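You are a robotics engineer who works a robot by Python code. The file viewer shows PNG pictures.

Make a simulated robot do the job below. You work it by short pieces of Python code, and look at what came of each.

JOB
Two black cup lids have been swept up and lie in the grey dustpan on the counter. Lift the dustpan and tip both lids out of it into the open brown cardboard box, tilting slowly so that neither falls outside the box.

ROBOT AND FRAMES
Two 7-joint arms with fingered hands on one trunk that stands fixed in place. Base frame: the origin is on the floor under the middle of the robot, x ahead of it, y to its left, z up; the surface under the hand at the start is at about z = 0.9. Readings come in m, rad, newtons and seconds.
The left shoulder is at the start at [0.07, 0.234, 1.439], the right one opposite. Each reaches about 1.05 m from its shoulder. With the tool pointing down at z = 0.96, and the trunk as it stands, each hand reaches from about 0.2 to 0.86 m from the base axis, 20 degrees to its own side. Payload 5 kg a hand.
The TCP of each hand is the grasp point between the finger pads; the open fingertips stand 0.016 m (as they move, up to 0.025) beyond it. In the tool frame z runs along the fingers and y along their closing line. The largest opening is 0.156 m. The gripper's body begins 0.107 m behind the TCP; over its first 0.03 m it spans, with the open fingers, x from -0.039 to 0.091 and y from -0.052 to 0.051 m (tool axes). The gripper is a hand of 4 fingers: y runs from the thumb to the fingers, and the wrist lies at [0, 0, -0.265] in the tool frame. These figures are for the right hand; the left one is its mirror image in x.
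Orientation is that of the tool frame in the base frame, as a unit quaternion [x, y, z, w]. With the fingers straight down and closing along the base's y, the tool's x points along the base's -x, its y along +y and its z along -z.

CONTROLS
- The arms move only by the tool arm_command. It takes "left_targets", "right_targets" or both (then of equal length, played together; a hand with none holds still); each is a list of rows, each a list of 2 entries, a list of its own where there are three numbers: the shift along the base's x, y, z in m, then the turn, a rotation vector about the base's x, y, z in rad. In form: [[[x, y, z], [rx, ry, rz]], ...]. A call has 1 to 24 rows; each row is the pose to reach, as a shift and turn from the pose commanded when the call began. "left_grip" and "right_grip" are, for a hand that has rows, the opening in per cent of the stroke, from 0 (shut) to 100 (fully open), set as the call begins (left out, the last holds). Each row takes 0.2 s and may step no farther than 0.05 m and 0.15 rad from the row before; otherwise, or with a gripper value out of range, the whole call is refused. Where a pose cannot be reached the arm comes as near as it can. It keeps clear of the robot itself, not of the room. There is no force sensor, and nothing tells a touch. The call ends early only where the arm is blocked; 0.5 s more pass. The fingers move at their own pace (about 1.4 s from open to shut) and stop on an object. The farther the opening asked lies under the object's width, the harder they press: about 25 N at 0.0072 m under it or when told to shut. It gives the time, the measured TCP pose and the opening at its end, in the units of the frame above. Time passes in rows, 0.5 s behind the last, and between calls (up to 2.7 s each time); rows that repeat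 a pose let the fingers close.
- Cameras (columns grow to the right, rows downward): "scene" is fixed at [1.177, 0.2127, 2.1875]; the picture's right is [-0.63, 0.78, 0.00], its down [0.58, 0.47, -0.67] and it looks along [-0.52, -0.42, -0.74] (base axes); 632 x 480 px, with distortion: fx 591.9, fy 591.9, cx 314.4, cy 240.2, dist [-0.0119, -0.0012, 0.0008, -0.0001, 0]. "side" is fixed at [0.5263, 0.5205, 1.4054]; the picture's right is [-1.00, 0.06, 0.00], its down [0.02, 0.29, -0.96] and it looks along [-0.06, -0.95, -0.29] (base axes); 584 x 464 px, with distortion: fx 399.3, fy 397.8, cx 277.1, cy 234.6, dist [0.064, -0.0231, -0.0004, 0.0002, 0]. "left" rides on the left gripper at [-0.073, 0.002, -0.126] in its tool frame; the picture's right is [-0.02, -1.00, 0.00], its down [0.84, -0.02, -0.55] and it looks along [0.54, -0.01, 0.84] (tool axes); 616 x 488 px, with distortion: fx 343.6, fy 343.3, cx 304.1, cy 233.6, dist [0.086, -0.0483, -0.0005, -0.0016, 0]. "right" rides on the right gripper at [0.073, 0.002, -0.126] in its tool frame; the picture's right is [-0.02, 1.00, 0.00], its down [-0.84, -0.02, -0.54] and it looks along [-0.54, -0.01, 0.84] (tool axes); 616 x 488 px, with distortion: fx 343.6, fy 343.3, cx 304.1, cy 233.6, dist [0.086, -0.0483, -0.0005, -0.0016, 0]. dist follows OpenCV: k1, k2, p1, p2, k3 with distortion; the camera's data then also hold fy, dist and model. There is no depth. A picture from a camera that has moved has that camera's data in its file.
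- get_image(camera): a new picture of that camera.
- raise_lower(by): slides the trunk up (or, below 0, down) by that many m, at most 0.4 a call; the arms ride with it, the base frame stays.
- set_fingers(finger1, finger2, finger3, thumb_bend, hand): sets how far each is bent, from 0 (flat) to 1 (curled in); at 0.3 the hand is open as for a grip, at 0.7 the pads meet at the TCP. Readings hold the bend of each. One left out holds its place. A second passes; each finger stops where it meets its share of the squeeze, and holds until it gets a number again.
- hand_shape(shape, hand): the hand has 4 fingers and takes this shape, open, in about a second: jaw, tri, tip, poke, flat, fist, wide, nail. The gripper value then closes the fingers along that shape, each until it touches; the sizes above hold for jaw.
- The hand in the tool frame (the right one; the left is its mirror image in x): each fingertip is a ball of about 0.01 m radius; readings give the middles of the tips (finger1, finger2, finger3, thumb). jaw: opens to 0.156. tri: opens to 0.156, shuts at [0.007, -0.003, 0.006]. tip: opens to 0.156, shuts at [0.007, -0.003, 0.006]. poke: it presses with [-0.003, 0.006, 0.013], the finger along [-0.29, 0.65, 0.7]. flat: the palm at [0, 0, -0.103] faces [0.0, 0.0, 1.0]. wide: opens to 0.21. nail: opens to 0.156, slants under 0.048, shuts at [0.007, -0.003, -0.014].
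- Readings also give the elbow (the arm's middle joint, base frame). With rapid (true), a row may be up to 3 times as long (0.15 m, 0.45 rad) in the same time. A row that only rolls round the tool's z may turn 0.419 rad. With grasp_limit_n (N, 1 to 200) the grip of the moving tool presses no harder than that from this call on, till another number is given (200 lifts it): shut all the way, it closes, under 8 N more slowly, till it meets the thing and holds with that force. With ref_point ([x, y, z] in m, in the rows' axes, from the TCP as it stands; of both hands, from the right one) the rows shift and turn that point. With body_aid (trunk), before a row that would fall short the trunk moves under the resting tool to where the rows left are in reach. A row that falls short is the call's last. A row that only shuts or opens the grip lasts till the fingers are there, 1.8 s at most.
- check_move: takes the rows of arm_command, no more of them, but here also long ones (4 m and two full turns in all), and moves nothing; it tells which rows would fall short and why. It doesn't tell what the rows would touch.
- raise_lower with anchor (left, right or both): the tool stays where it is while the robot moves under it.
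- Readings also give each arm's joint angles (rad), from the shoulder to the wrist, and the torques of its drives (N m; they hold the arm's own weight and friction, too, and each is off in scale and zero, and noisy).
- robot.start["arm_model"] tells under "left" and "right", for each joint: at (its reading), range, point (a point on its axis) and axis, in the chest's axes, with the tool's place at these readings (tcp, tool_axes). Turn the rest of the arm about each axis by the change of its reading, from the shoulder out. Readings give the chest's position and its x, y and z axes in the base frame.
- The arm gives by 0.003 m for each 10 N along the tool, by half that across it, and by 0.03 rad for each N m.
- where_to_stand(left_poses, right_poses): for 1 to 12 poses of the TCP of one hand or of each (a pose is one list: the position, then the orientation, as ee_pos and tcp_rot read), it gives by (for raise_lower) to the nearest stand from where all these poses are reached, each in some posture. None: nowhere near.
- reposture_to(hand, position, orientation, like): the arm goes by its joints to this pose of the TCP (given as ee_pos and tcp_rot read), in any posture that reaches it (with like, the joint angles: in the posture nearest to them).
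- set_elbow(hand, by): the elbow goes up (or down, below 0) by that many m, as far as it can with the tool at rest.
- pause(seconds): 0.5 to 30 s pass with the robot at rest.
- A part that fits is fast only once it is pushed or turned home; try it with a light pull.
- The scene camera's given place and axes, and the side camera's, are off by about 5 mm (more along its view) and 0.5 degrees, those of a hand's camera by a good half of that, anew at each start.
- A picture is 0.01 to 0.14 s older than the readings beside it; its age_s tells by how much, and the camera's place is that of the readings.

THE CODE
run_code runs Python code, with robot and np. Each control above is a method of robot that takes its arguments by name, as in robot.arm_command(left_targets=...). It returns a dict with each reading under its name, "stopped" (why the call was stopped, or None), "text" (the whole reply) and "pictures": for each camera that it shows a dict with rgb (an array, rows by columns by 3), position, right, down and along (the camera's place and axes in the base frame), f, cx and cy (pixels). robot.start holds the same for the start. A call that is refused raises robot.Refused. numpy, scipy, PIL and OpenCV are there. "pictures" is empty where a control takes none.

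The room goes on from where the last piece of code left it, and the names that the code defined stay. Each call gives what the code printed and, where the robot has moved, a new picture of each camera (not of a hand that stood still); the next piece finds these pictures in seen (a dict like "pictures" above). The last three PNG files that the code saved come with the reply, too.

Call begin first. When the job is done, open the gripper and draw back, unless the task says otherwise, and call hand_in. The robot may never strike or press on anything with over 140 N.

Request:
begin()

```text
The code runs in /workdir/runs/start0.
clock: 0.0
left_ee_pos: [0.4538, -0.0114, 1.4646]
left_tcp_rot: [-0.001, 1.0, -0.001, 0.0]
left_finger_gap: 0.1559
left_shape: jaw
left_bend: [0.3, 0.3, 0.3, 0.3]
left_fingertips: [[-0.022, 0.0887, 0.006], [0.0223, 0.0869, 0.006], [0.0219, -0.0881, 0.0063], [-0.0221, -0.0882, 0.0052]]
left_joint angles: [1.939, 0.489, -1.328, 1.641, -1.192, 1.943, -0.305]
left_joint torques: [22.3, 1.2, 12.51, -3.28, 1.15, 0.15, 0.0]
left_elbow: [0.3703, 0.3688, 1.5641]
right_ee_pos: [0.4388, -0.5963, 1.4126]
right_tcp_rot: [0.001, 1.0, 0.0, 0.0]
right_finger_gap: 0.1555
right_shape: jaw
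right_bend: [0.3, 0.3, 0.3, 0.3]
right_fingertips: [[0.0218, 0.0869, 0.0054], [-0.0217, 0.0866, 0.006], [-0.0224, -0.0863, 0.0059], [0.0224, -0.0866, 0.006]]
right_joint angles: [1.888, -0.237, 1.272, 1.85, 1.159, 1.826, -0.143]
right_joint torques: [19.51, -2.5, -11.42, -4.95, 1.41, 0.05, -0.15]
right_elbow: [0.3972, -0.1796, 1.5561]
trunk travel left (down, up): [-0.825, 0.115]
chest position: [0.0008, -0.0006, 1.4393]
chest axes: [[1.0, 0.0002, -0.0002], [-0.0002, 1.0, 0.0001], [0.0002, -0.0001, 1.0]]
at 0 s; pictures: scene, right, left, side
```

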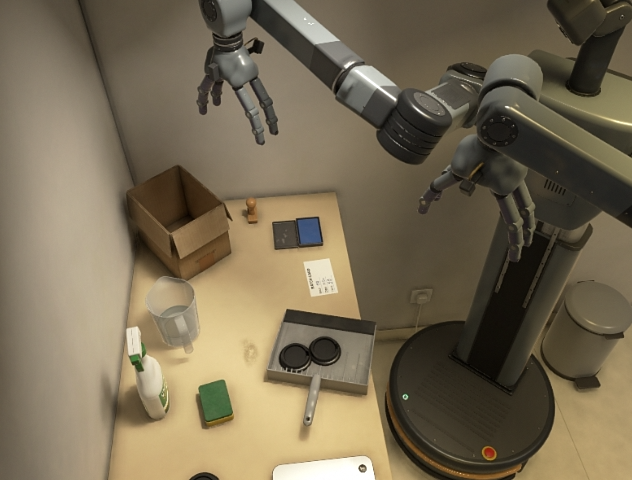

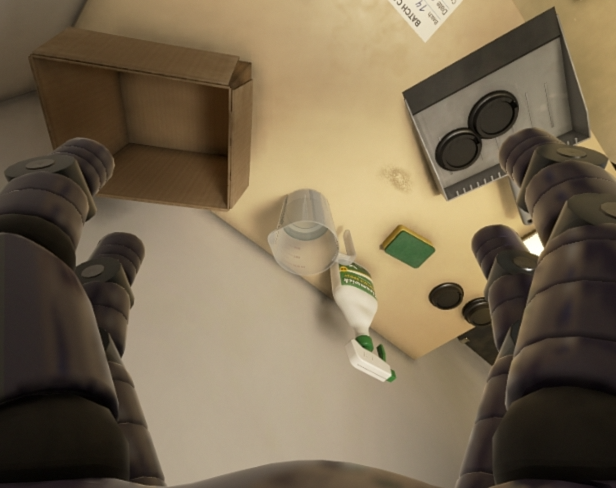

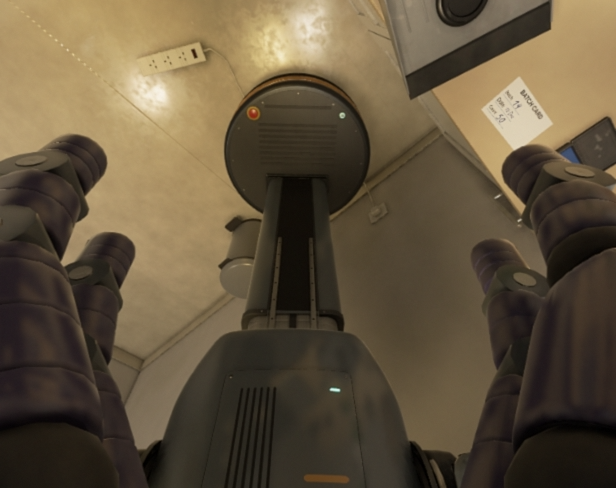

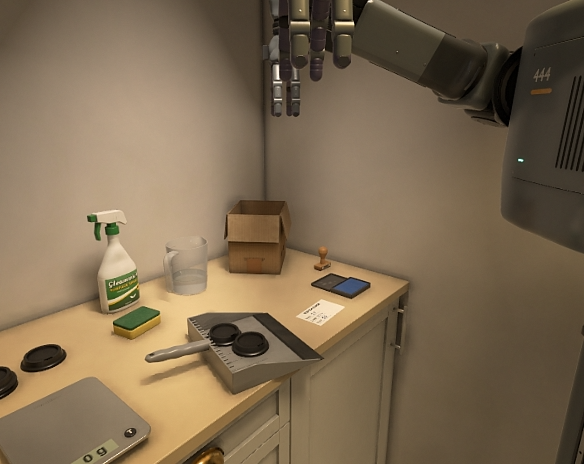

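```python
import cv2, json
from PIL import Image
S=robot.start
print(S.keys())
print(S['arm_model'])
for k,p in S['pictures'].items():
    print(k,{a:(b if a!='rgb' else b.shape) for a,b in p.items()})
def crop(p,box,sc,name):
    im=Image.fromarray(p['rgb']).crop(box); im=im.resize((im.width*sc,im.height*sc),Image.BICUBIC); im.save(name)
P=S['pictures']
crop(P['scene'],(240,290,400,440),6,'a.png')
crop(P['side'],(130,290,340,410),5,'b.png')
crop(P['right'],(390,0,616,240),4,'c.png')
```

```text
dict_keys(['stopped', 'text', 'clock', 'left_ee_pos', 'left_tcp_rot', 'left_finger_gap', 'left_shape', 'left_bend', 'left_fingertips', 'left_joint angles', 'left_joint torques', 'left_elbow', 'right_ee_pos', 'right_tcp_rot', 'right_finger_gap', 'right_shape', 'right_bend', 'right_fingertips', 'right_joint angles', 'right_joint torques', 'right_elbow', 'trunk travel left (down, up)', 'chest position', 'chest axes', 'pictures', 'arm_model'])
{'left': {'at': [1.93854, 0.48799, -1.3282, 1.63991, -1.19206, 1.94325, -0.30456], 'range': [[-1.15192, 2.96706], [-0.40143, 2.56563], [-2.56563, 2.56563], [0.03491, 2.51327], [-2.86234, 2.86234], [-2.00713, 2.00713], [-3.00197, 3.00197]], 'point': [[0.0698, 0.1571, 0.0001], [0.0698, 0.2337, 0.0001], [0.1566, 0.2832, 0.0336], [0.3705, 0.3704, 0.1244], [0.4362, 0.2637, 0.1851], [0.4521, -0.0118, 0.29], [0.4521, -0.0119, 0.235]], 'axis': [[0.0, -1.0, 0.0001], [-0.3597, 0.0001, 0.9331], [-0.8241, -0.4689, -0.3176], [0.4543, -0.2123, -0.8652], [-0.2805, 0.8877, -0.3651], [0.9536, 0.3011, -0.0006], [0.0001, 0.0014, 1.0]], 'slides': [False, False, False, False, False, False, False], 'tcp': [0.4521, -0.0122, 0.0254], 'tool_axes': [[-1.0, -0.0013, 0.0001], [-0.0013, 1.0, -0.0014], [-0.0001, -0.0014, -1.0]]}, 'right': {'at': [1.8881, -0.23771, 1.27182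, 1.84987, 1.15838, 1.82649, -0.14242], 'range': [[-1.15192, 2.96706], [-0.40143, 2.56563], [-2.56563, 2.56563], [0.03491, 2.51327], [-2.86234, 2.86234], [-2.00713, 2.00713], [-3.00197, 3.00197]], 'point': [[0.0698, -0.1568, 0.0001], [0.0698, -0.2334, 0.0001], [0.1671, -0.2086, 0.0321], [0.3982, -0.1812, 0.1182], [0.4099, -0.3116, 0.1652], [0.4377, -0.5965, 0.2379], [0.4377, -0.5965, 0.1829]], 'axis': [[0.0, -1.0, 0.0001], [0.3121, -0.0001, -0.95], [0.9233, 0.2355, 0.3033], [0.3642, -0.2863, -0.8862], [-0.1371, -0.9577, 0.2531], [0.9899, -0.1417, 0.0002], [0.0001, -0.0002, -1.0]], 'slides': [False, False, False, False, False, False, False], 'tcp': [0.4377, -0.5965, -0.0267], 'tool_axes': [[-1.0, -0.0003, -0.0001], [-0.0003, 1.0, -0.0002], [0.0001, -0.0002, -1.0]]}}
scene {'position': array([1.177 , 0.2127, 2.1875]), 'right': array([-0.6295,  0.777 ,  0.    ]), 'down': array([ 0.5769,  0.4674, -0.6698]), 'along': array([-0.5204, -0.4217, -0.7425]), 'f': 591.9, 'cx': 314.4, 'cy': 240.2, 'fy': 591.9, 'dist': array([-0.0119, -0.0012,  0.0008, -0.0001,  0.    ]), 'model': 'radial', 'age_s': 0.098, 'rgb': (480, 632, 3)}
right {'position': array([ 0.3649, -0.5963,  1.5382]), 'right': array([ 0.0231,  0.9997, -0.0023]), 'down': array([ 0.8384, -0.0181,  0.5448]), 'along': array([ 0.5445, -0.0145, -0.8386]), 'f': 343.6, 'cx': 304.1, 'cy': 233.6, 'fy': 343.3, 'dist': array([ 0.086 , -0.0483, -0.0005, -0.0016,  0.    ]), 'model': 'radial', 'age_s': 0.101, 'rgb': (488, 616, 3)}
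left {'position': array([ 0.5272, -0.0105,  1.5884]), 'right': array([ 0.0255, -0.9997,  0.0015]), 'down': array([-0.8383, -0.0207,  0.5449]), 'along': array([-0.5446, -0.0152, -0.8386]), 'f': 343.6, 'cx': 304.1, 'cy': 233.6, 'fy': 343.3, 'dist': array([ 0.086 , -0.0483, -0.0005, -0.0016,  0.    ]), 'model': 'radial', 'age_s': 0.077, 'rgb': (488, 616, 3)}
side {'position': array([0.5263, 0.5205, 1.4054]), 'right': array([-0.9982,  0.0602,  0.    ]), 'down': array([ 0.0176,  0.291 , -0.9566]), 'along': array([-0.0576, -0.9548, -0.2916]), 'f': 399.3, 'cx': 277.1, 'cy': 234.6, 'fy': 397.8, 'dist': array([ 0.064 , -0.0231, -0.0004,  0.0002,  0.    ]), 'model': 'radial', 'age_s': 0.102, 'rgb': (464, 584, 3)}
at 0 s; pictures: a.png, b.png, c.png
```

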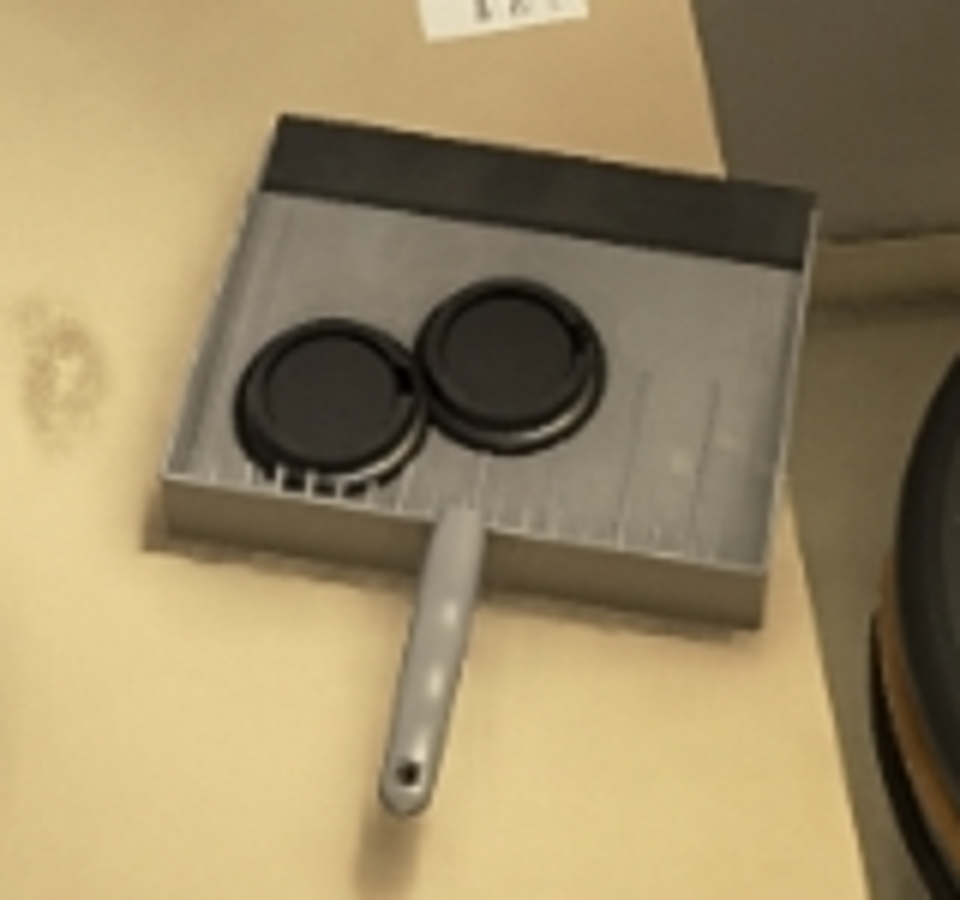

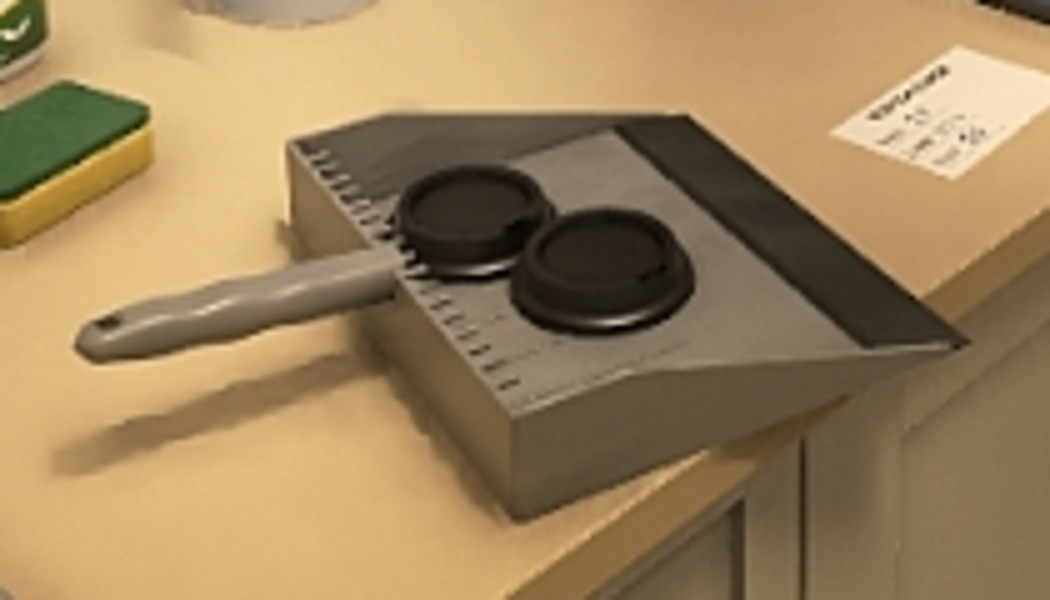

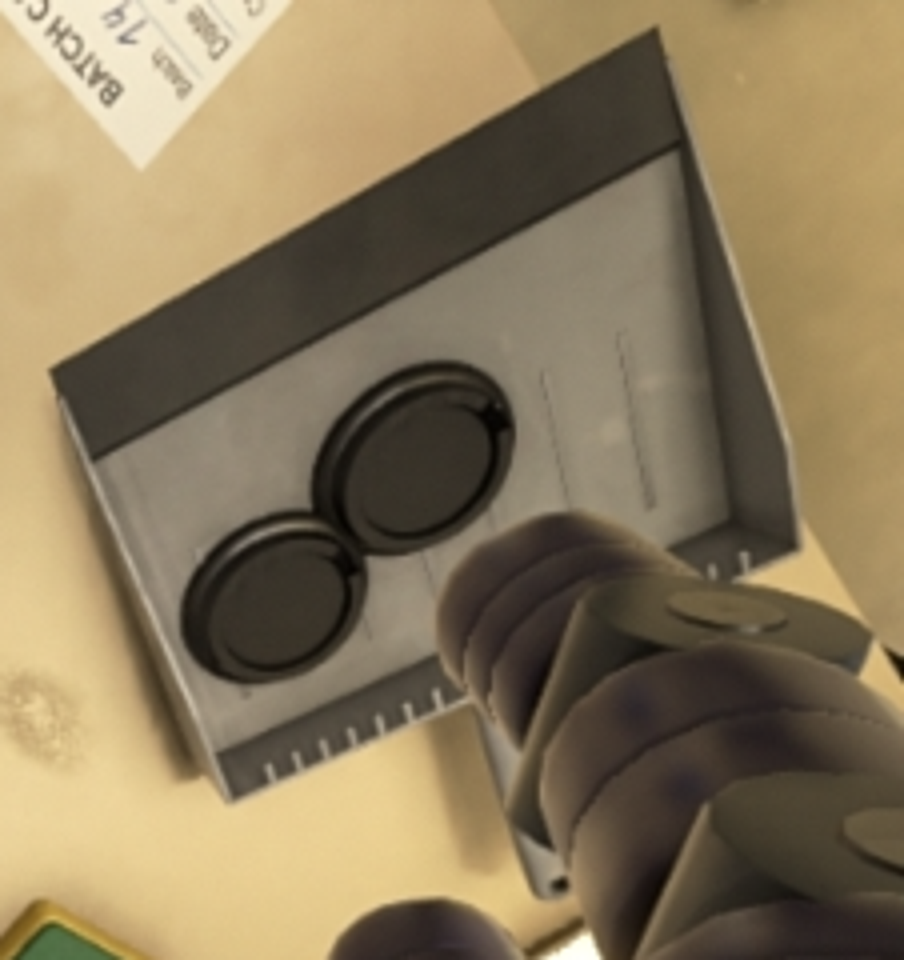

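```python
from scipy.spatial.transform import Rotation as R
np.set_printoptions(precision=4,suppress=True)
def ray(p,uv):
    K=np.array([[p['f'],0,p['cx']],[0,p['fy'],p['cy']],[0,0,1.]])
    n=cv2.undistortPoints(np.array([[uv]],float),K,np.array(p['dist'],float))[0,0]
    d=n[0]*p['right']+n[1]*p['down']+p['along']
    return np.array(p['position']),d/np.linalg.norm(d)
def onz(p,uv,z):
    o,d=ray(p,uv); return o+d*(z-o[2])/d[2]
def tri(*obs):
    A=np.zeros((3,3));b=np.zeros(3);rs=[]
    for p,uv in obs:
        o,d=ray(p,uv);M=np.eye(3)-np.outer(d,d);A+=M;b+=M@o;rs.append((o,M))
    x=np.linalg.solve(A,b)
    return x,np.array([np.linalg.norm(M@(x-o)) for o,M in rs])
def proj(p,X):
    X=np.atleast_2d(X)-p['position']
    c=np.stack([X@p['right'],X@p['down'],X@p['along']],1)
    K=np.array([[p['f'],0,p['cx']],[0,p['fy'],p['cy']],[0,0,1.]])
    return cv2.projectPoints(c,np.zeros(3),np.zeros(3),K,np.array(p['dist'],float))[0][:,0]
def U(box,sc): return lambda x,y:(box[0]+(x+.5)/sc-.5,box[1]+(y+.5)/sc-.5)
a=U((240,290),6);b=U((130,290),5);c=U((390,0),4)
sc,sd,rt=P['scene'],P['side'],P['right']
pts={'lipA':((sc,a(281,114)),(sd,b(688,115)),(rt,c(51,372))),
'lipB':((sc,a(818,191)),(sd,b(970,343)),(rt,c(657,27))),
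'backA':((sc,a(165,474)),(sd,b(287,143)),(rt,c(229,801))),
'backB':((sc,a(765,569)),(sd,b(513,416)),(rt,c(802,548))),
'backBbot':((sc,a(760,628)),(sd,b(517,522))),
'hole':((sc,a(408,771)),(sd,b(108,321)),(rt,c(558,884))),
'hbase':((sc,a(461,512)),(sd,b(398,256))),
'lid1':((sc,a(331,393)),(sd,b(472,200)),(rt,c(278,605))),
'lid2':((sc,a(510,352)),(sd,b(603,250)),(rt,c(420,467))),
'card':((sd,b(832,132)),(rt,c(143,172))),
}
for k,v in pts.items(): print(k,*tri(*v))
crop(sc,(110,150,270,300),6,'a.png')
crop(sd,(200,180,340,300),7,'b.png')
crop(rt,(10,10,280,230),4,'c.png')
```

```text
lipA [ 0.4983 -0.4299  0.8931] [0.0085 0.0065 0.0038]
lipB [ 0.3833 -0.2187  0.8947] [0.0075 0.0046 0.0045]
backA [ 0.6867 -0.3287  0.9394] [0.0057 0.0054 0.004 ]
backB [ 0.5712 -0.1169  0.9411] [0.0054 0.0035 0.0045]
backBbot [ 0.5739 -0.1161  0.8967] [0.0043 0.0043]
hole [ 0.7287 -0.1696  0.9529] [0.0043 0.0043 0.0035]
hbase [ 0.628  -0.2249  0.9435] [0.0053 0.0053]
lid1 [ 0.6016 -0.3149  0.9114] [0.0089 0.0077 0.0057]
lid2 [ 0.5404 -0.2689  0.9119] [0.0083 0.0068 0.0048]
card [ 0.4208 -0.4054  0.9003] [0.0006 0.0006]
at 0 s; pictures: a.png, b.png, c.png
```

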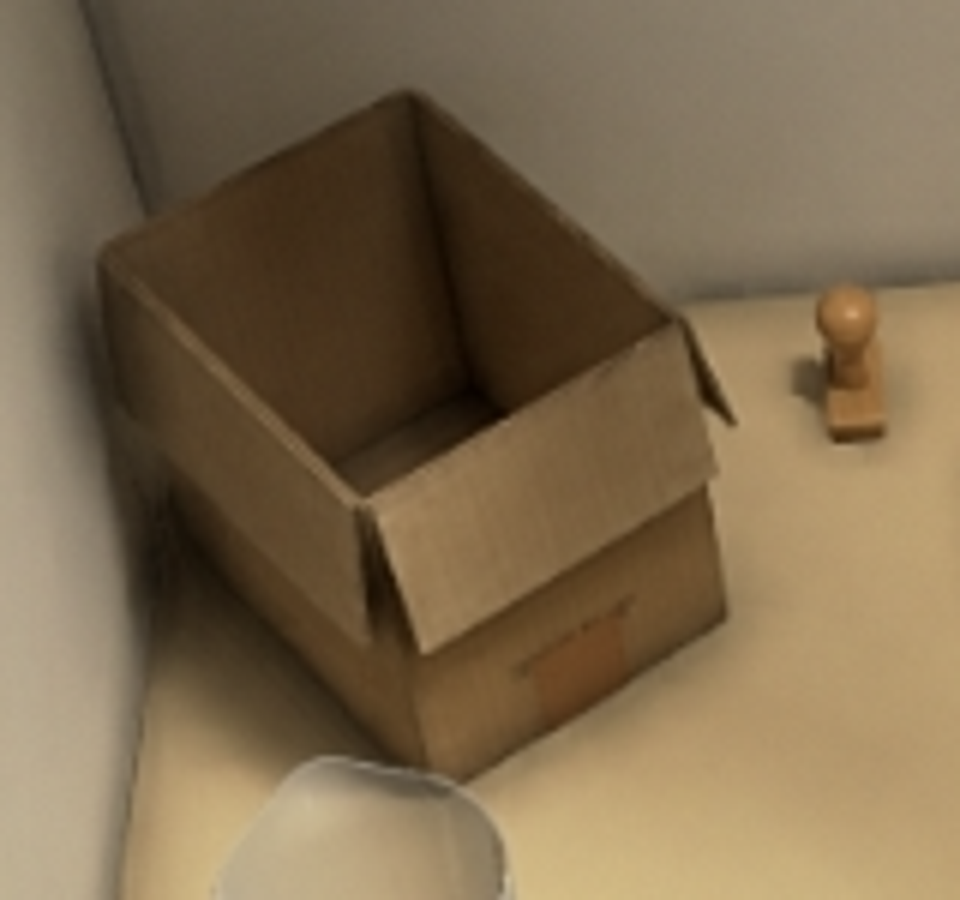

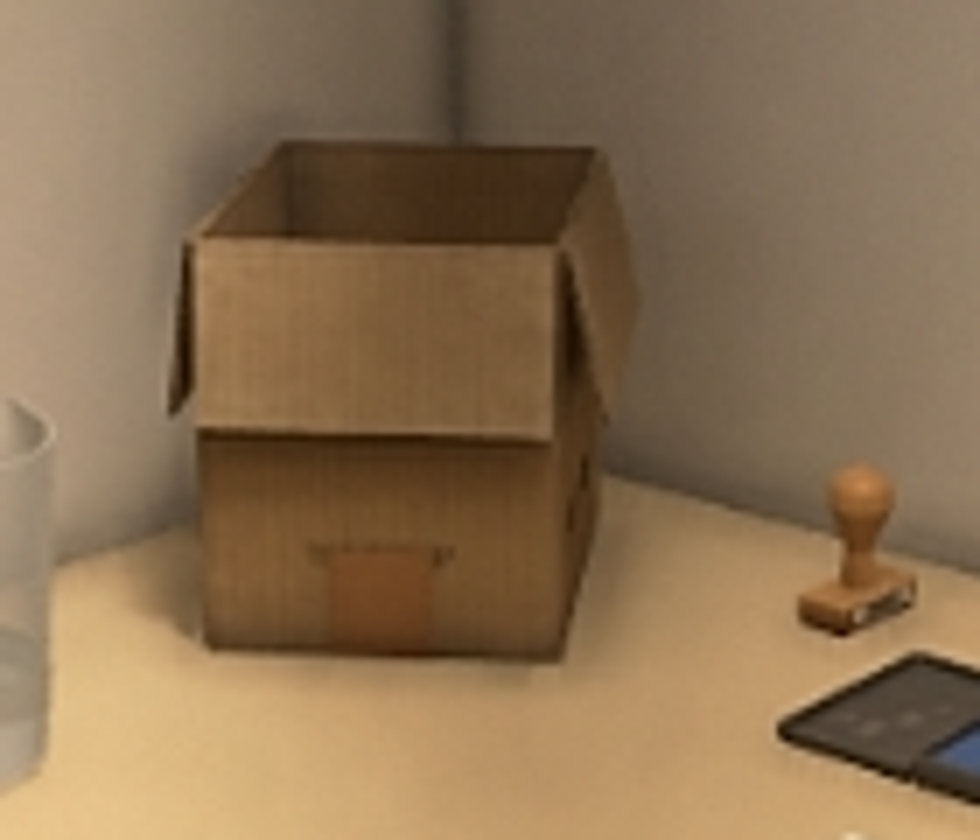

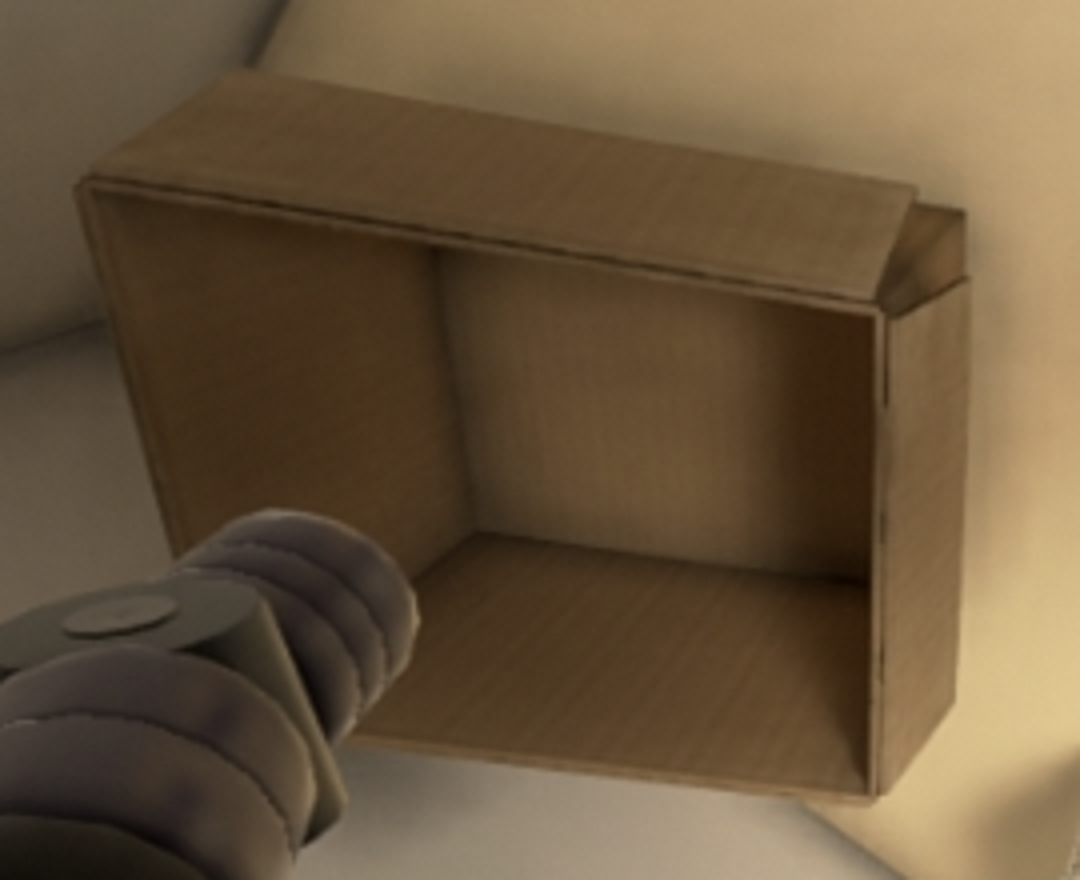

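```python
a=U((110,150),6);b=U((200,180),7);c=U((10,10),4)
pts2={'near+x':((sc,a(364,502)),(sd,b(196,238)),(rt,c(873,795))),
'near-x':((sc,a(676,319)),(sd,b(560,243)),(rt,c(879,308))),
'far-x':((sc,a(408,92)),(sd,b(597,149)),(rt,c(84,184))),
'far+x':((sc,a(103,255)),(sd,b(285,142))),
'bot-x':((sc,a(726,619)),(sd,b(562,660)),(rt,c(966,210))),
'stamp':((sc,a(846,312)),(sd,b(861,495))),
}
for k,v in pts2.items(): print(k,*tri(*v))
for k,v in {**pts,**pts2}.items():
    vv=[o for o in v if o[0] is not sc]
    if len(vv)==2: print(' sd+rt',k,*tri(*vv))
print('wall back',[onz(sc,u,0.9) for u in [(135,260),(110,470)]], [onz(rt,u,0.9) for u in [(212,210),(417,358)]])
print('wall side',[onz(sc,u,0.9) for u in [(225,200),(335,192)]], [onz(rt,u,0.9) for u in [(73,26),(84,5)]])
print('front edge',[onz(sc,u,0.9) for u in [(336,193),(360,318),(385,440)]])
print('jug',tri((sc,(170,295)),(sd,(186,243)),(rt,(303,245))))
print('spray',tri((sc,(134,342)),(sd,(108,213)),(rt,(370,362))))
print('sponge',tri((sc,(214,399)),(sd,(137,317)),(rt,(409,248))))
print('scale',[onz(sc,u,0.92) for u in [(273,465),(370,456)]])
```

```text
near+x [ 0.6113 -0.7138  1.0933] [0.0089 0.0079 0.0038]
near-x [ 0.4482 -0.688   1.0946] [0.0106 0.0083 0.0055]
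far-x [ 0.4145 -0.904   1.0904] [0.0128 0.0087 0.0059]
far+x [ 0.5823 -0.916   1.0958] [0.0102 0.0102]
bot-x [ 0.4472 -0.6878  0.8927] [0.0117 0.0087 0.006 ]
stamp [ 0.3045 -0.7345  0.9587] [0.0086 0.0086]
 sd+rt lipA [ 0.4943 -0.4308  0.8988] [0.0009 0.0009]
 sd+rt lipB [ 0.3802 -0.22    0.8988] [0.0014 0.0014]
 sd+rt backA [ 0.6834 -0.3306  0.943 ] [0.0028 0.0028]
 sd+rt backB [ 0.5684 -0.1179  0.944 ] [0.0024 0.0024]
 sd+rt hole [ 0.7262 -0.1716  0.9553] [0.0026 0.0026]
 sd+rt lid1 [ 0.597  -0.3181  0.917 ] [0.0034 0.0034]
 sd+rt lid2 [ 0.5365 -0.2722  0.9169] [0.0024 0.0024]
 sd+rt card [ 0.4208 -0.4054  0.9003] [0.0006 0.0006]
 sd+rt near+x [ 0.6064 -0.7135  1.0999] [0.0024 0.0024]
 sd+rt near-x [ 0.4435 -0.6865  1.1026] [0.0023 0.0023]
 sd+rt far-x [ 0.4103 -0.9014  1.099 ] [0.002 0.002]
 sd+rt bot-x [ 0.4423 -0.6866  0.9017] [0.0022 0.0022]
wall back [array([ 0.6549, -0.8677,  0.9   ]), array([ 1.0769, -0.4405,  0.9   ])] [array([ 0.7158, -0.7999,  0.9   ]), array([ 1.2071, -0.2968,  0.9   ])]
wall side [array([ 0.319 , -0.8418,  0.9   ]), array([ 0.0741, -0.5972,  0.9   ])] [array([ 0.3884, -0.9555,  0.9   ]), array([ 0.3617, -0.9285,  0.9   ])]
front edge [array([ 0.0757, -0.5919,  0.9   ]), array([ 0.4126, -0.253 ,  0.9   ]), array([ 0.6445, -0.0146,  0.9   ])]
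jug (array([ 0.7237, -0.6067,  1.0336]), array([0.0048, 0.0066, 0.0057]))
spray (array([ 0.8946, -0.4919,  1.1519]), array([0.0072, 0.0091, 0.0059]))
sponge (array([ 0.8155, -0.3784,  0.9199]), array([0.006 , 0.0059, 0.0055]))
scale [array([ 0.8503, -0.1667,  0.92  ]), array([ 0.703, -0.016,  0.92 ])]
at 0 s; pictures: none, as the robot has not moved
```

```python
from scipy.optimize import least_squares
AM=S['arm_model']
def fk(hand,q,chest=np.array([0.0008,-0.0006,1.4393])):
    m=AM[hand];Rr=np.eye(3);t=np.zeros(3);ptsj=[]
    for i in range(7):
        p=np.array(m['point'][i]);ax=np.array(m['axis'][i]);ax=ax/np.linalg.norm(ax)
        ptsj.append(Rr@p+t+chest)
        Ri=R.from_rotvec(ax*(q[i]-m['at'][i])).as_matrix()
        t=Rr@(p-Ri@p)+t;Rr=Rr@Ri
    return Rr@np.array(m['tcp'])+t+chest,Rr@np.array(m['tool_axes']).T,np.array(ptsj)
def ik(hand,pos,Rm,q0,chest=np.array([0.0008,-0.0006,1.4393]),w=0.01):
    rg=np.array(AM[hand]['range'])
    def f(q):
        p,Rq,_=fk(hand,q,chest)
        return np.r_[(p-pos)*10,R.from_matrix(Rq@Rm.T).as_rotvec()*2,w*(q-q0)]
    r=least_squares(f,np.clip(q0,rg[:,0]+.06,rg[:,1]-.06),bounds=(rg[:,0]+.05,rg[:,1]-.05))
    return r.x,np.linalg.norm(r.fun[:6])
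def Rz(d): return R.from_euler('z',d,degrees=True).as_matrix()
def Ry(d): return R.from_euler('y',d,degrees=True).as_matrix()
def Rx(d): return R.from_euler('x',d,degrees=True).as_matrix()
# pan frame: origin middle of lip on the counter, x toward the lip, y left, z up
lipA=np.array([0.4943,-0.4308,0.9]);lipB=np.array([0.3802,-0.22,0.9])
O0=(lipA+lipB)/2; yv=(lipA-lipB)/np.linalg.norm(lipA-lipB); xv=np.cross(yv,[0,0,1]); H0=np.degrees(np.arctan2(xv[1],xv[0]))
Rp0=Rz(H0);print(O0,H0,np.linalg.norm(lipA-lipB))
for k,v in {'backA':[0.6834,-0.3306,0.943],'backB':[0.5684,-0.1179,0.944],'hole':[0.7262,-0.1716,0.9553],'lid1':[0.597,-0.3181,0.917],'lid2':[0.5365,-0.2722,0.9169]}.items(): print(k,Rp0.T@(np.array(v)-O0))
g=np.array([-0.265,0,0.043])
TA=np.diag([-1,1,-1.]);TB=np.diag([1,-1,-1.])
q0=np.array(S['right_joint angles'])
rng=np.random.default_rng(0)
rg=np.array(AM['right']['range'])
for nm,T in (('camera sees pan',TA),('camera looks back',TB)):
    print(nm)
    Rp1=Rz(-99)@Ry(35)@Rx(-12); O1=np.array([0.52,-0.77,1.11])-Rp1@np.array([0,0.07,0])
    for lab,O,Rp in (('grasp',O0,Rp0),('pour',O1,Rp1)):
        print(lab,O+Rp@g)
        for i in range(7):
            qs=q0 if i==0 else rng.uniform(rg[:,0],rg[:,1])
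            q,e=ik('right',O+Rp@g,Rp@T,qs)
            if e<0.02: print('  ',q.round(2),round(e,3),fk('right',q)[2][3])
```

```text
[ 0.4373 -0.3254  0.9   ] -151.5745863248849 0.23969866499419643
backA [-0.214   0.1217  0.043 ]
backB [-0.2141 -0.1201  0.044 ]
hole [-0.3273  0.0023  0.0553]
lid1 [-0.144   0.0696  0.017 ]
lid2 [-0.1126  0.0005  0.0169]
camera sees pan
grasp [ 0.6703 -0.1993  0.943 ]
   [ 1.84  0.43 -2.52  1.55  1.94 -0.78  1.92] 0.0 [ 0.3939 -0.3617  1.5003]
   [ 0.6   0.43 -0.47  1.28 -2.54  1.69 -1.78] 0.0 [ 0.2782 -0.3654  1.1862]
pour [ 0.4901 -0.5784  1.3084]
   [2.13 0.22 1.88 1.36 0.9  1.96 1.82] 0.0 [ 0.3609 -0.3409  1.6092]
   [ 2.14  0.25  2.1   1.07 -2.2  -1.96 -0.96] 0.001 [ 0.3606 -0.349   1.6042]
   [ 2.5   1.5  -2.29  1.36  2.24 -1.96  0.14] 0.002 [ 0.1184 -0.5825  1.4675]
camera looks back
grasp [ 0.6703 -0.1993  0.943 ]
   [ 0.62  0.45 -0.52  1.27 -2.5   1.67  1.38] 0.0 [ 0.2813 -0.3727  1.1927]
   [ 0.49  0.28 -0.52  1.46  0.47 -1.77 -1.6 ] 0.0 [ 0.2583 -0.3151  1.1518]
pour [ 0.4901 -0.5784  1.3084]
   [ 2.13  0.22  1.88  1.36  0.9   1.96 -1.32] 0.0 [ 0.3609 -0.3409  1.6092]
   [ 2.45  1.46 -2.46  1.07 -0.94  1.96 -0.22] 0.0 [ 0.1279 -0.5809  1.4689]
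   [ 2.13  0.22  1.88  1.36  0.9   1.96 -1.32] 0.0 [ 0.3609 -0.3409  1.6092]
   [ 2.25  0.28  2.    1.34  0.77  1.87 -1.23] 0.0 [ 0.3347 -0.3606  1.6362]
   [ 2.14  0.25  2.1   1.07 -2.2  -1.96  2.18] 0.0 [ 0.3606 -0.349   1.6043]
   [ 2.14  0.25  2.1   1.07 -2.2  -1.96  2.18] 0.0 [ 0.3606 -0.349   1.6043]
at 0 s; pictures: none, as the robot has not moved
```

```python
print('side wall from side cam',[onz(sd,u,0.9) for u in [b(605,470),b(975,565),(409,282)]])
print('back wall from side cam',[onz(sd,u,0.9) for u in [b(190,525),b(60,570),(0,330)]])
# corner line
for p,u in ((sc,a(147,205)),(sc,a(85,10)),(sd,b(455,130)),(sd,(264,60)),(rt,c(100,325)),(rt,c(5,355))):
    o,d=ray(p,u); print(o[:2],d[:2]/np.linalg.norm(d[:2]))
def tri2(obs):
    A=np.zeros((2,2));bb=np.zeros(2)
    for p,u in obs:
        o,d=ray(p,u);d=d[:2]/np.linalg.norm(d[:2]);M=np.eye(2)-np.outer(d,d);A+=M;bb+=M@o[:2]
    return np.linalg.solve(A,bb)
print(tri2([(sc,a(147,205)),(sd,b(455,130))]),tri2([(rt,c(100,325)),(sd,b(455,130))]),tri2([(rt,c(100,325)),(sc,a(147,205))]))
def wall(p): return min((p[0]+p[1]+0.55)/2**.5,(1.52-p[0]+p[1])/2**.5)
def pourpose(pitch,roll=-12,head=-99,lip=(0.52,-0.77,1.11)):
    Rp=Rz(head)@Ry(pitch)@Rx(roll); return np.array(lip)-Rp@np.array([0,0.07,0]),Rp
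import time
t0=time.time()
for lean in (0,20,35):
  for pre in (0,15):
    T=Rx(lean)@Ry(-pre)@TA
    ch=np.array([0.0008,-0.0006,1.55])
    path=[pourpose(p) for p in (50,35,20)]+[(np.array([0.48,-0.7,1.15]),Rz(-99)),(np.array([0.45,-0.5,1.15]),Rz(-125)),(O0+[0,0,.2],Rp0),(O0+[0,0,.1],Rp0),(O0,Rp0)]
    q=np.array([2.13,0.22,1.88,1.36,0.9,1.8,1.82])
    print('lean',lean,'pre',pre)
    for O,Rp in path:
        q,e=ik('right',O+Rp@g,Rp@T,q,ch,w=0.03);J=fk('right',q,ch)[2]
        print('  ',q.round(2),round(e,3),'elb',J[3].round(2),'wr',J[5].round(2),round(wall(J[3]),2),round(wall(J[5]),2))
print(time.time()-t0)
```

```text
side wall from side cam [array([ 0.4013, -0.968 ,  0.9   ]), array([ 0.225 , -0.8053,  0.9   ]), array([ 0.0484, -0.604 ,  0.9   ])]
back wall from side cam [array([ 0.6292, -0.8901,  0.9   ]), array([ 0.6909, -0.8263,  0.9   ]), array([ 1.1359, -0.3891,  0.9   ])]
[1.177  0.2127] [-0.4787 -0.878 ]
[1.177  0.2127] [-0.478  -0.8784]
[0.5263 0.5205] [-0.0284 -0.9996]
[0.5263 0.5205] [-0.0303 -0.9995]
[ 0.3649 -0.5963] [ 0.2451 -0.9695]
[ 0.3649 -0.5963] [ 0.245  -0.9695]
[ 0.4814 -1.0631] [ 0.4815 -1.0576] [ 0.4824 -1.0612]
lean 0 pre 0
   [2.19 0.84 2.44 0.87 0.5  1.96 2.07] 0.006 elb [ 0.26 -0.51  1.66] wr [ 0.5  -0.84  1.52] 0.21 0.13
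   [2.38 0.59 2.36 1.31 0.43 1.55 2.1 ] 0.001 elb [ 0.28 -0.45  1.74] wr [ 0.52 -0.73  1.52] 0.27 0.19
   [2.4  0.39 2.4  1.58 0.41 1.2  2.19] 0.0 elb [ 0.3  -0.39  1.77] wr [ 0.54 -0.63  1.5 ] 0.33 0.25
   [ 2.37 -0.09  2.52  2.06  0.88  0.65  2.1 ] 0.001 elb [ 0.34 -0.22  1.78] wr [ 0.52 -0.44  1.46] 0.47 0.4
   [ 2.16 -0.35  2.52  1.76  1.    1.03  2.83] 0.413 elb [ 0.36 -0.13  1.72] wr [ 0.64 -0.34  1.45] 0.55 0.38
   [ 1.96 -0.35  2.52  1.63  1.38  1.06  2.95] 0.905 elb [ 0.39 -0.13  1.65] wr [ 0.67 -0.33  1.38] 0.57 0.37
   [ 1.75 -0.35  2.52  1.51  1.5   0.95  2.95] 0.782 elb [ 0.41 -0.13  1.58] wr [ 0.67 -0.31  1.29] 0.58 0.38
   [ 1.54 -0.35  2.52  1.36  1.62  0.78  2.95] 0.628 elb [ 0.41 -0.13  1.51] wr [ 0.65 -0.29  1.19] 0.58 0.41
lean 0 pre 15
   [2.04 0.41 1.96 1.19 0.91 1.88 1.77] 0.0 elb [ 0.35 -0.4   1.68] wr [ 0.51 -0.79  1.56] 0.35 0.16
   [2.05 0.08 1.96 1.57 0.95 1.58 1.78] 0.001 elb [ 0.38 -0.29  1.7 ] wr [ 0.53 -0.67  1.55] 0.45 0.22
   [ 2.   -0.2   2.02  1.8   1.03  1.3   1.87] 0.0 elb [ 0.4  -0.19  1.68] wr [ 0.55 -0.56  1.51] 0.53 0.29
   [ 2.3  -0.35  2.51  2.09  0.87  0.55  2.28] 0.001 elb [ 0.34 -0.13  1.75] wr [ 0.53 -0.37  1.45] 0.54 0.44
   [ 2.13 -0.35  2.52  1.66  0.8   1.05  2.95] 0.584 elb [ 0.37 -0.13  1.71] wr [ 0.67 -0.32  1.45] 0.56 0.38
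   [ 1.96 -0.35  2.52  1.6   1.26  1.06  2.95] 1.207 elb [ 0.39 -0.13  1.65] wr [ 0.68 -0.32  1.39] 0.57 0.37
   [ 1.76 -0.35  2.52  1.5   1.38  0.93  2.95] 1.104 elb [ 0.41 -0.13  1.59] wr [ 0.67 -0.3   1.29] 0.58 0.39
   [ 1.56 -0.35  2.52  1.37  1.51  0.78  2.95] 1.003 elb [ 0.41 -0.13  1.52] wr [ 0.65 -0.28  1.19] 0.58 0.41
lean 20 pre 0
   [2.15 0.55 2.03 1.34 1.09 1.88 1.78] 0.0 elb [ 0.32 -0.44  1.69] wr [ 0.41 -0.83  1.52] 0.3 0.1
   [2.19 0.25 2.03 1.71 1.15 1.57 1.67] 0.0 elb [ 0.35 -0.35  1.73] wr [ 0.43 -0.72  1.52] 0.39 0.18
   [ 2.17 -0.01  2.11  1.97  1.29  1.26  1.61] 0.0 elb [ 0.37 -0.26  1.73] wr [ 0.45 -0.62  1.5 ] 0.47 0.27
   [ 2.26 -0.35  2.52  2.33  1.95  0.73  1.31] 0.045 elb [ 0.35 -0.13  1.74] wr [ 0.43 -0.43  1.44] 0.54 0.39
   [ 2.2  -0.35  2.52  1.87  1.18  0.89  2.62] 0.946 elb [ 0.36 -0.13  1.73] wr [ 0.61 -0.36  1.46] 0.55 0.39
   [ 1.96 -0.35  2.52  1.6   1.34  0.94  2.95] 1.351 elb [ 0.39 -0.13  1.65] wr [ 0.68 -0.32  1.39] 0.57 0.37
   [ 1.74 -0.35  2.52  1.47  1.46  0.81  2.95] 1.229 elb [ 0.41 -0.13  1.58] wr [ 0.67 -0.3   1.28] 0.58 0.38
   [ 1.51 -0.35  2.52  1.31  1.59  0.62  2.95] 1.037 elb [ 0.4  -0.13  1.5 ] wr [ 0.66 -0.27  1.18] 0.58 0.42
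lean 20 pre 15
   [2.19 0.35 1.94 1.52 1.1  1.68 1.75] 0.0 elb [ 0.34 -0.38  1.73] wr [ 0.42 -0.78  1.56] 0.36 0.14
   [2.19 0.04 1.99 1.87 1.19 1.38 1.68] 0.0 elb [ 0.36 -0.28  1.74] wr [ 0.44 -0.66  1.55] 0.45 0.23
   [ 2.15 -0.23  2.11  2.1   1.37  1.07  1.66] 0.0 elb [ 0.37 -0.18  1.73] wr [ 0.46 -0.55  1.52] 0.52 0.32
   [ 2.3  -0.35  2.52  2.26  1.66  0.54  1.59] 0.413 elb [ 0.34 -0.13  1.75] wr [ 0.47 -0.42  1.45] 0.54 0.43
   [ 2.16 -0.35  2.52  1.72  0.87  0.9   2.95] 1.06 elb [ 0.37 -0.13  1.71] wr [ 0.65 -0.33  1.45] 0.55 0.38
   [ 1.97 -0.35  2.52  1.6   1.26  0.93  2.95] 1.588 elb [ 0.39 -0.13  1.66] wr [ 0.68 -0.32  1.39] 0.57 0.37
   [ 1.75 -0.35  2.52  1.48  1.39  0.8   2.95] 1.472 elb [ 0.41 -0.13  1.58] wr [ 0.67 -0.3   1.29] 0.58 0.39
   [ 1.53 -0.35  2.52  1.33  1.53  0.62  2.95] 1.315 elb [ 0.41 -0.13  1.51] wr [ 0.65 -0.27  1.18] 0.58 0.42
lean 35 pre 0
   [2.27 0.51 2.01 1.59 1.24 1.74 1.69] 0.0 elb [ 0.3  -0.43  1.73] wr [ 0.35 -0.8   1.51] 0.3 0.07
   [2.28 0.24 2.04 1.92 1.35 1.46 1.52] 0.0 elb [ 0.33 -0.35  1.76] wr [ 0.37 -0.7   1.51] 0.38 0.15
   [2.26 0.01 2.17 2.15 1.58 1.17 1.36] 0.0 elb [ 0.35 -0.26  1.76] wr [ 0.38 -0.6   1.48] 0.45 0.23
   [ 2.14 -0.35  2.52  2.39  2.39  0.99  0.97] 0.199 elb [ 0.37 -0.13  1.71] wr [ 0.37 -0.45  1.41] 0.56 0.34
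   [ 2.21 -0.35  2.52  1.98  1.44  0.83  2.33] 1.344 elb [ 0.36 -0.13  1.73] wr [ 0.58 -0.39  1.46] 0.55 0.39
   [ 1.96 -0.35  2.52  1.58  1.31  0.84  2.95] 1.724 elb [ 0.39 -0.13  1.65] wr [ 0.68 -0.32  1.39] 0.57 0.37
   [ 1.72 -0.35  2.52  1.44  1.44  0.69  2.95] 1.599 elb [ 0.41 -0.13  1.57] wr [ 0.68 -0.29  1.28] 0.58 0.39
   [ 1.47 -0.35  2.52  1.25  1.58  0.46  2.95] 1.384 elb [ 0.4  -0.13  1.49] wr [ 0.66 -0.26  1.16] 0.58 0.43
lean 35 pre 15
   [2.27 0.31 1.94 1.75 1.29 1.56 1.69] 0.0 elb [ 0.33 -0.37  1.75] wr [ 0.36 -0.75  1.55] 0.36 0.11
   [2.26 0.01 2.02 2.07 1.45 1.28 1.55] 0.0 elb [ 0.35 -0.27  1.76] wr [ 0.38 -0.64  1.54] 0.45 0.2
   [ 2.2  -0.25  2.19  2.28  1.77  1.    1.41] 0.001 elb [ 0.36 -0.17  1.74] wr [ 0.4  -0.53  1.5 ] 0.52 0.29
   [ 2.18 -0.35  2.52  2.37  2.36  0.84  1.01] 0.614 elb [ 0.36 -0.13  1.72] wr [ 0.39 -0.45  1.42] 0.55 0.35
   [ 2.17 -0.35  2.52  1.76  0.91  0.79  2.95] 1.444 elb [ 0.36 -0.13  1.72] wr [ 0.64 -0.33  1.45] 0.55 0.38
   [ 1.96 -0.35  2.52  1.6   1.26  0.83  2.95] 1.926 elb [ 0.39 -0.13  1.65] wr [ 0.68 -0.32  1.39] 0.57 0.37
   [ 1.73 -0.35  2.52  1.47  1.4   0.69  2.95] 1.804 elb [ 0.41 -0.13  1.58] wr [ 0.67 -0.3   1.28] 0.58 0.39
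   [ 1.48 -0.35  2.52  1.29  1.55  0.47  2.95] 1.616 elb [ 0.4  -0.13  1.49] wr [ 0.65 -0.26  1.16] 0.58 0.43
2.234276294708252
at 0 s; pictures: none, as the robot has not moved
```

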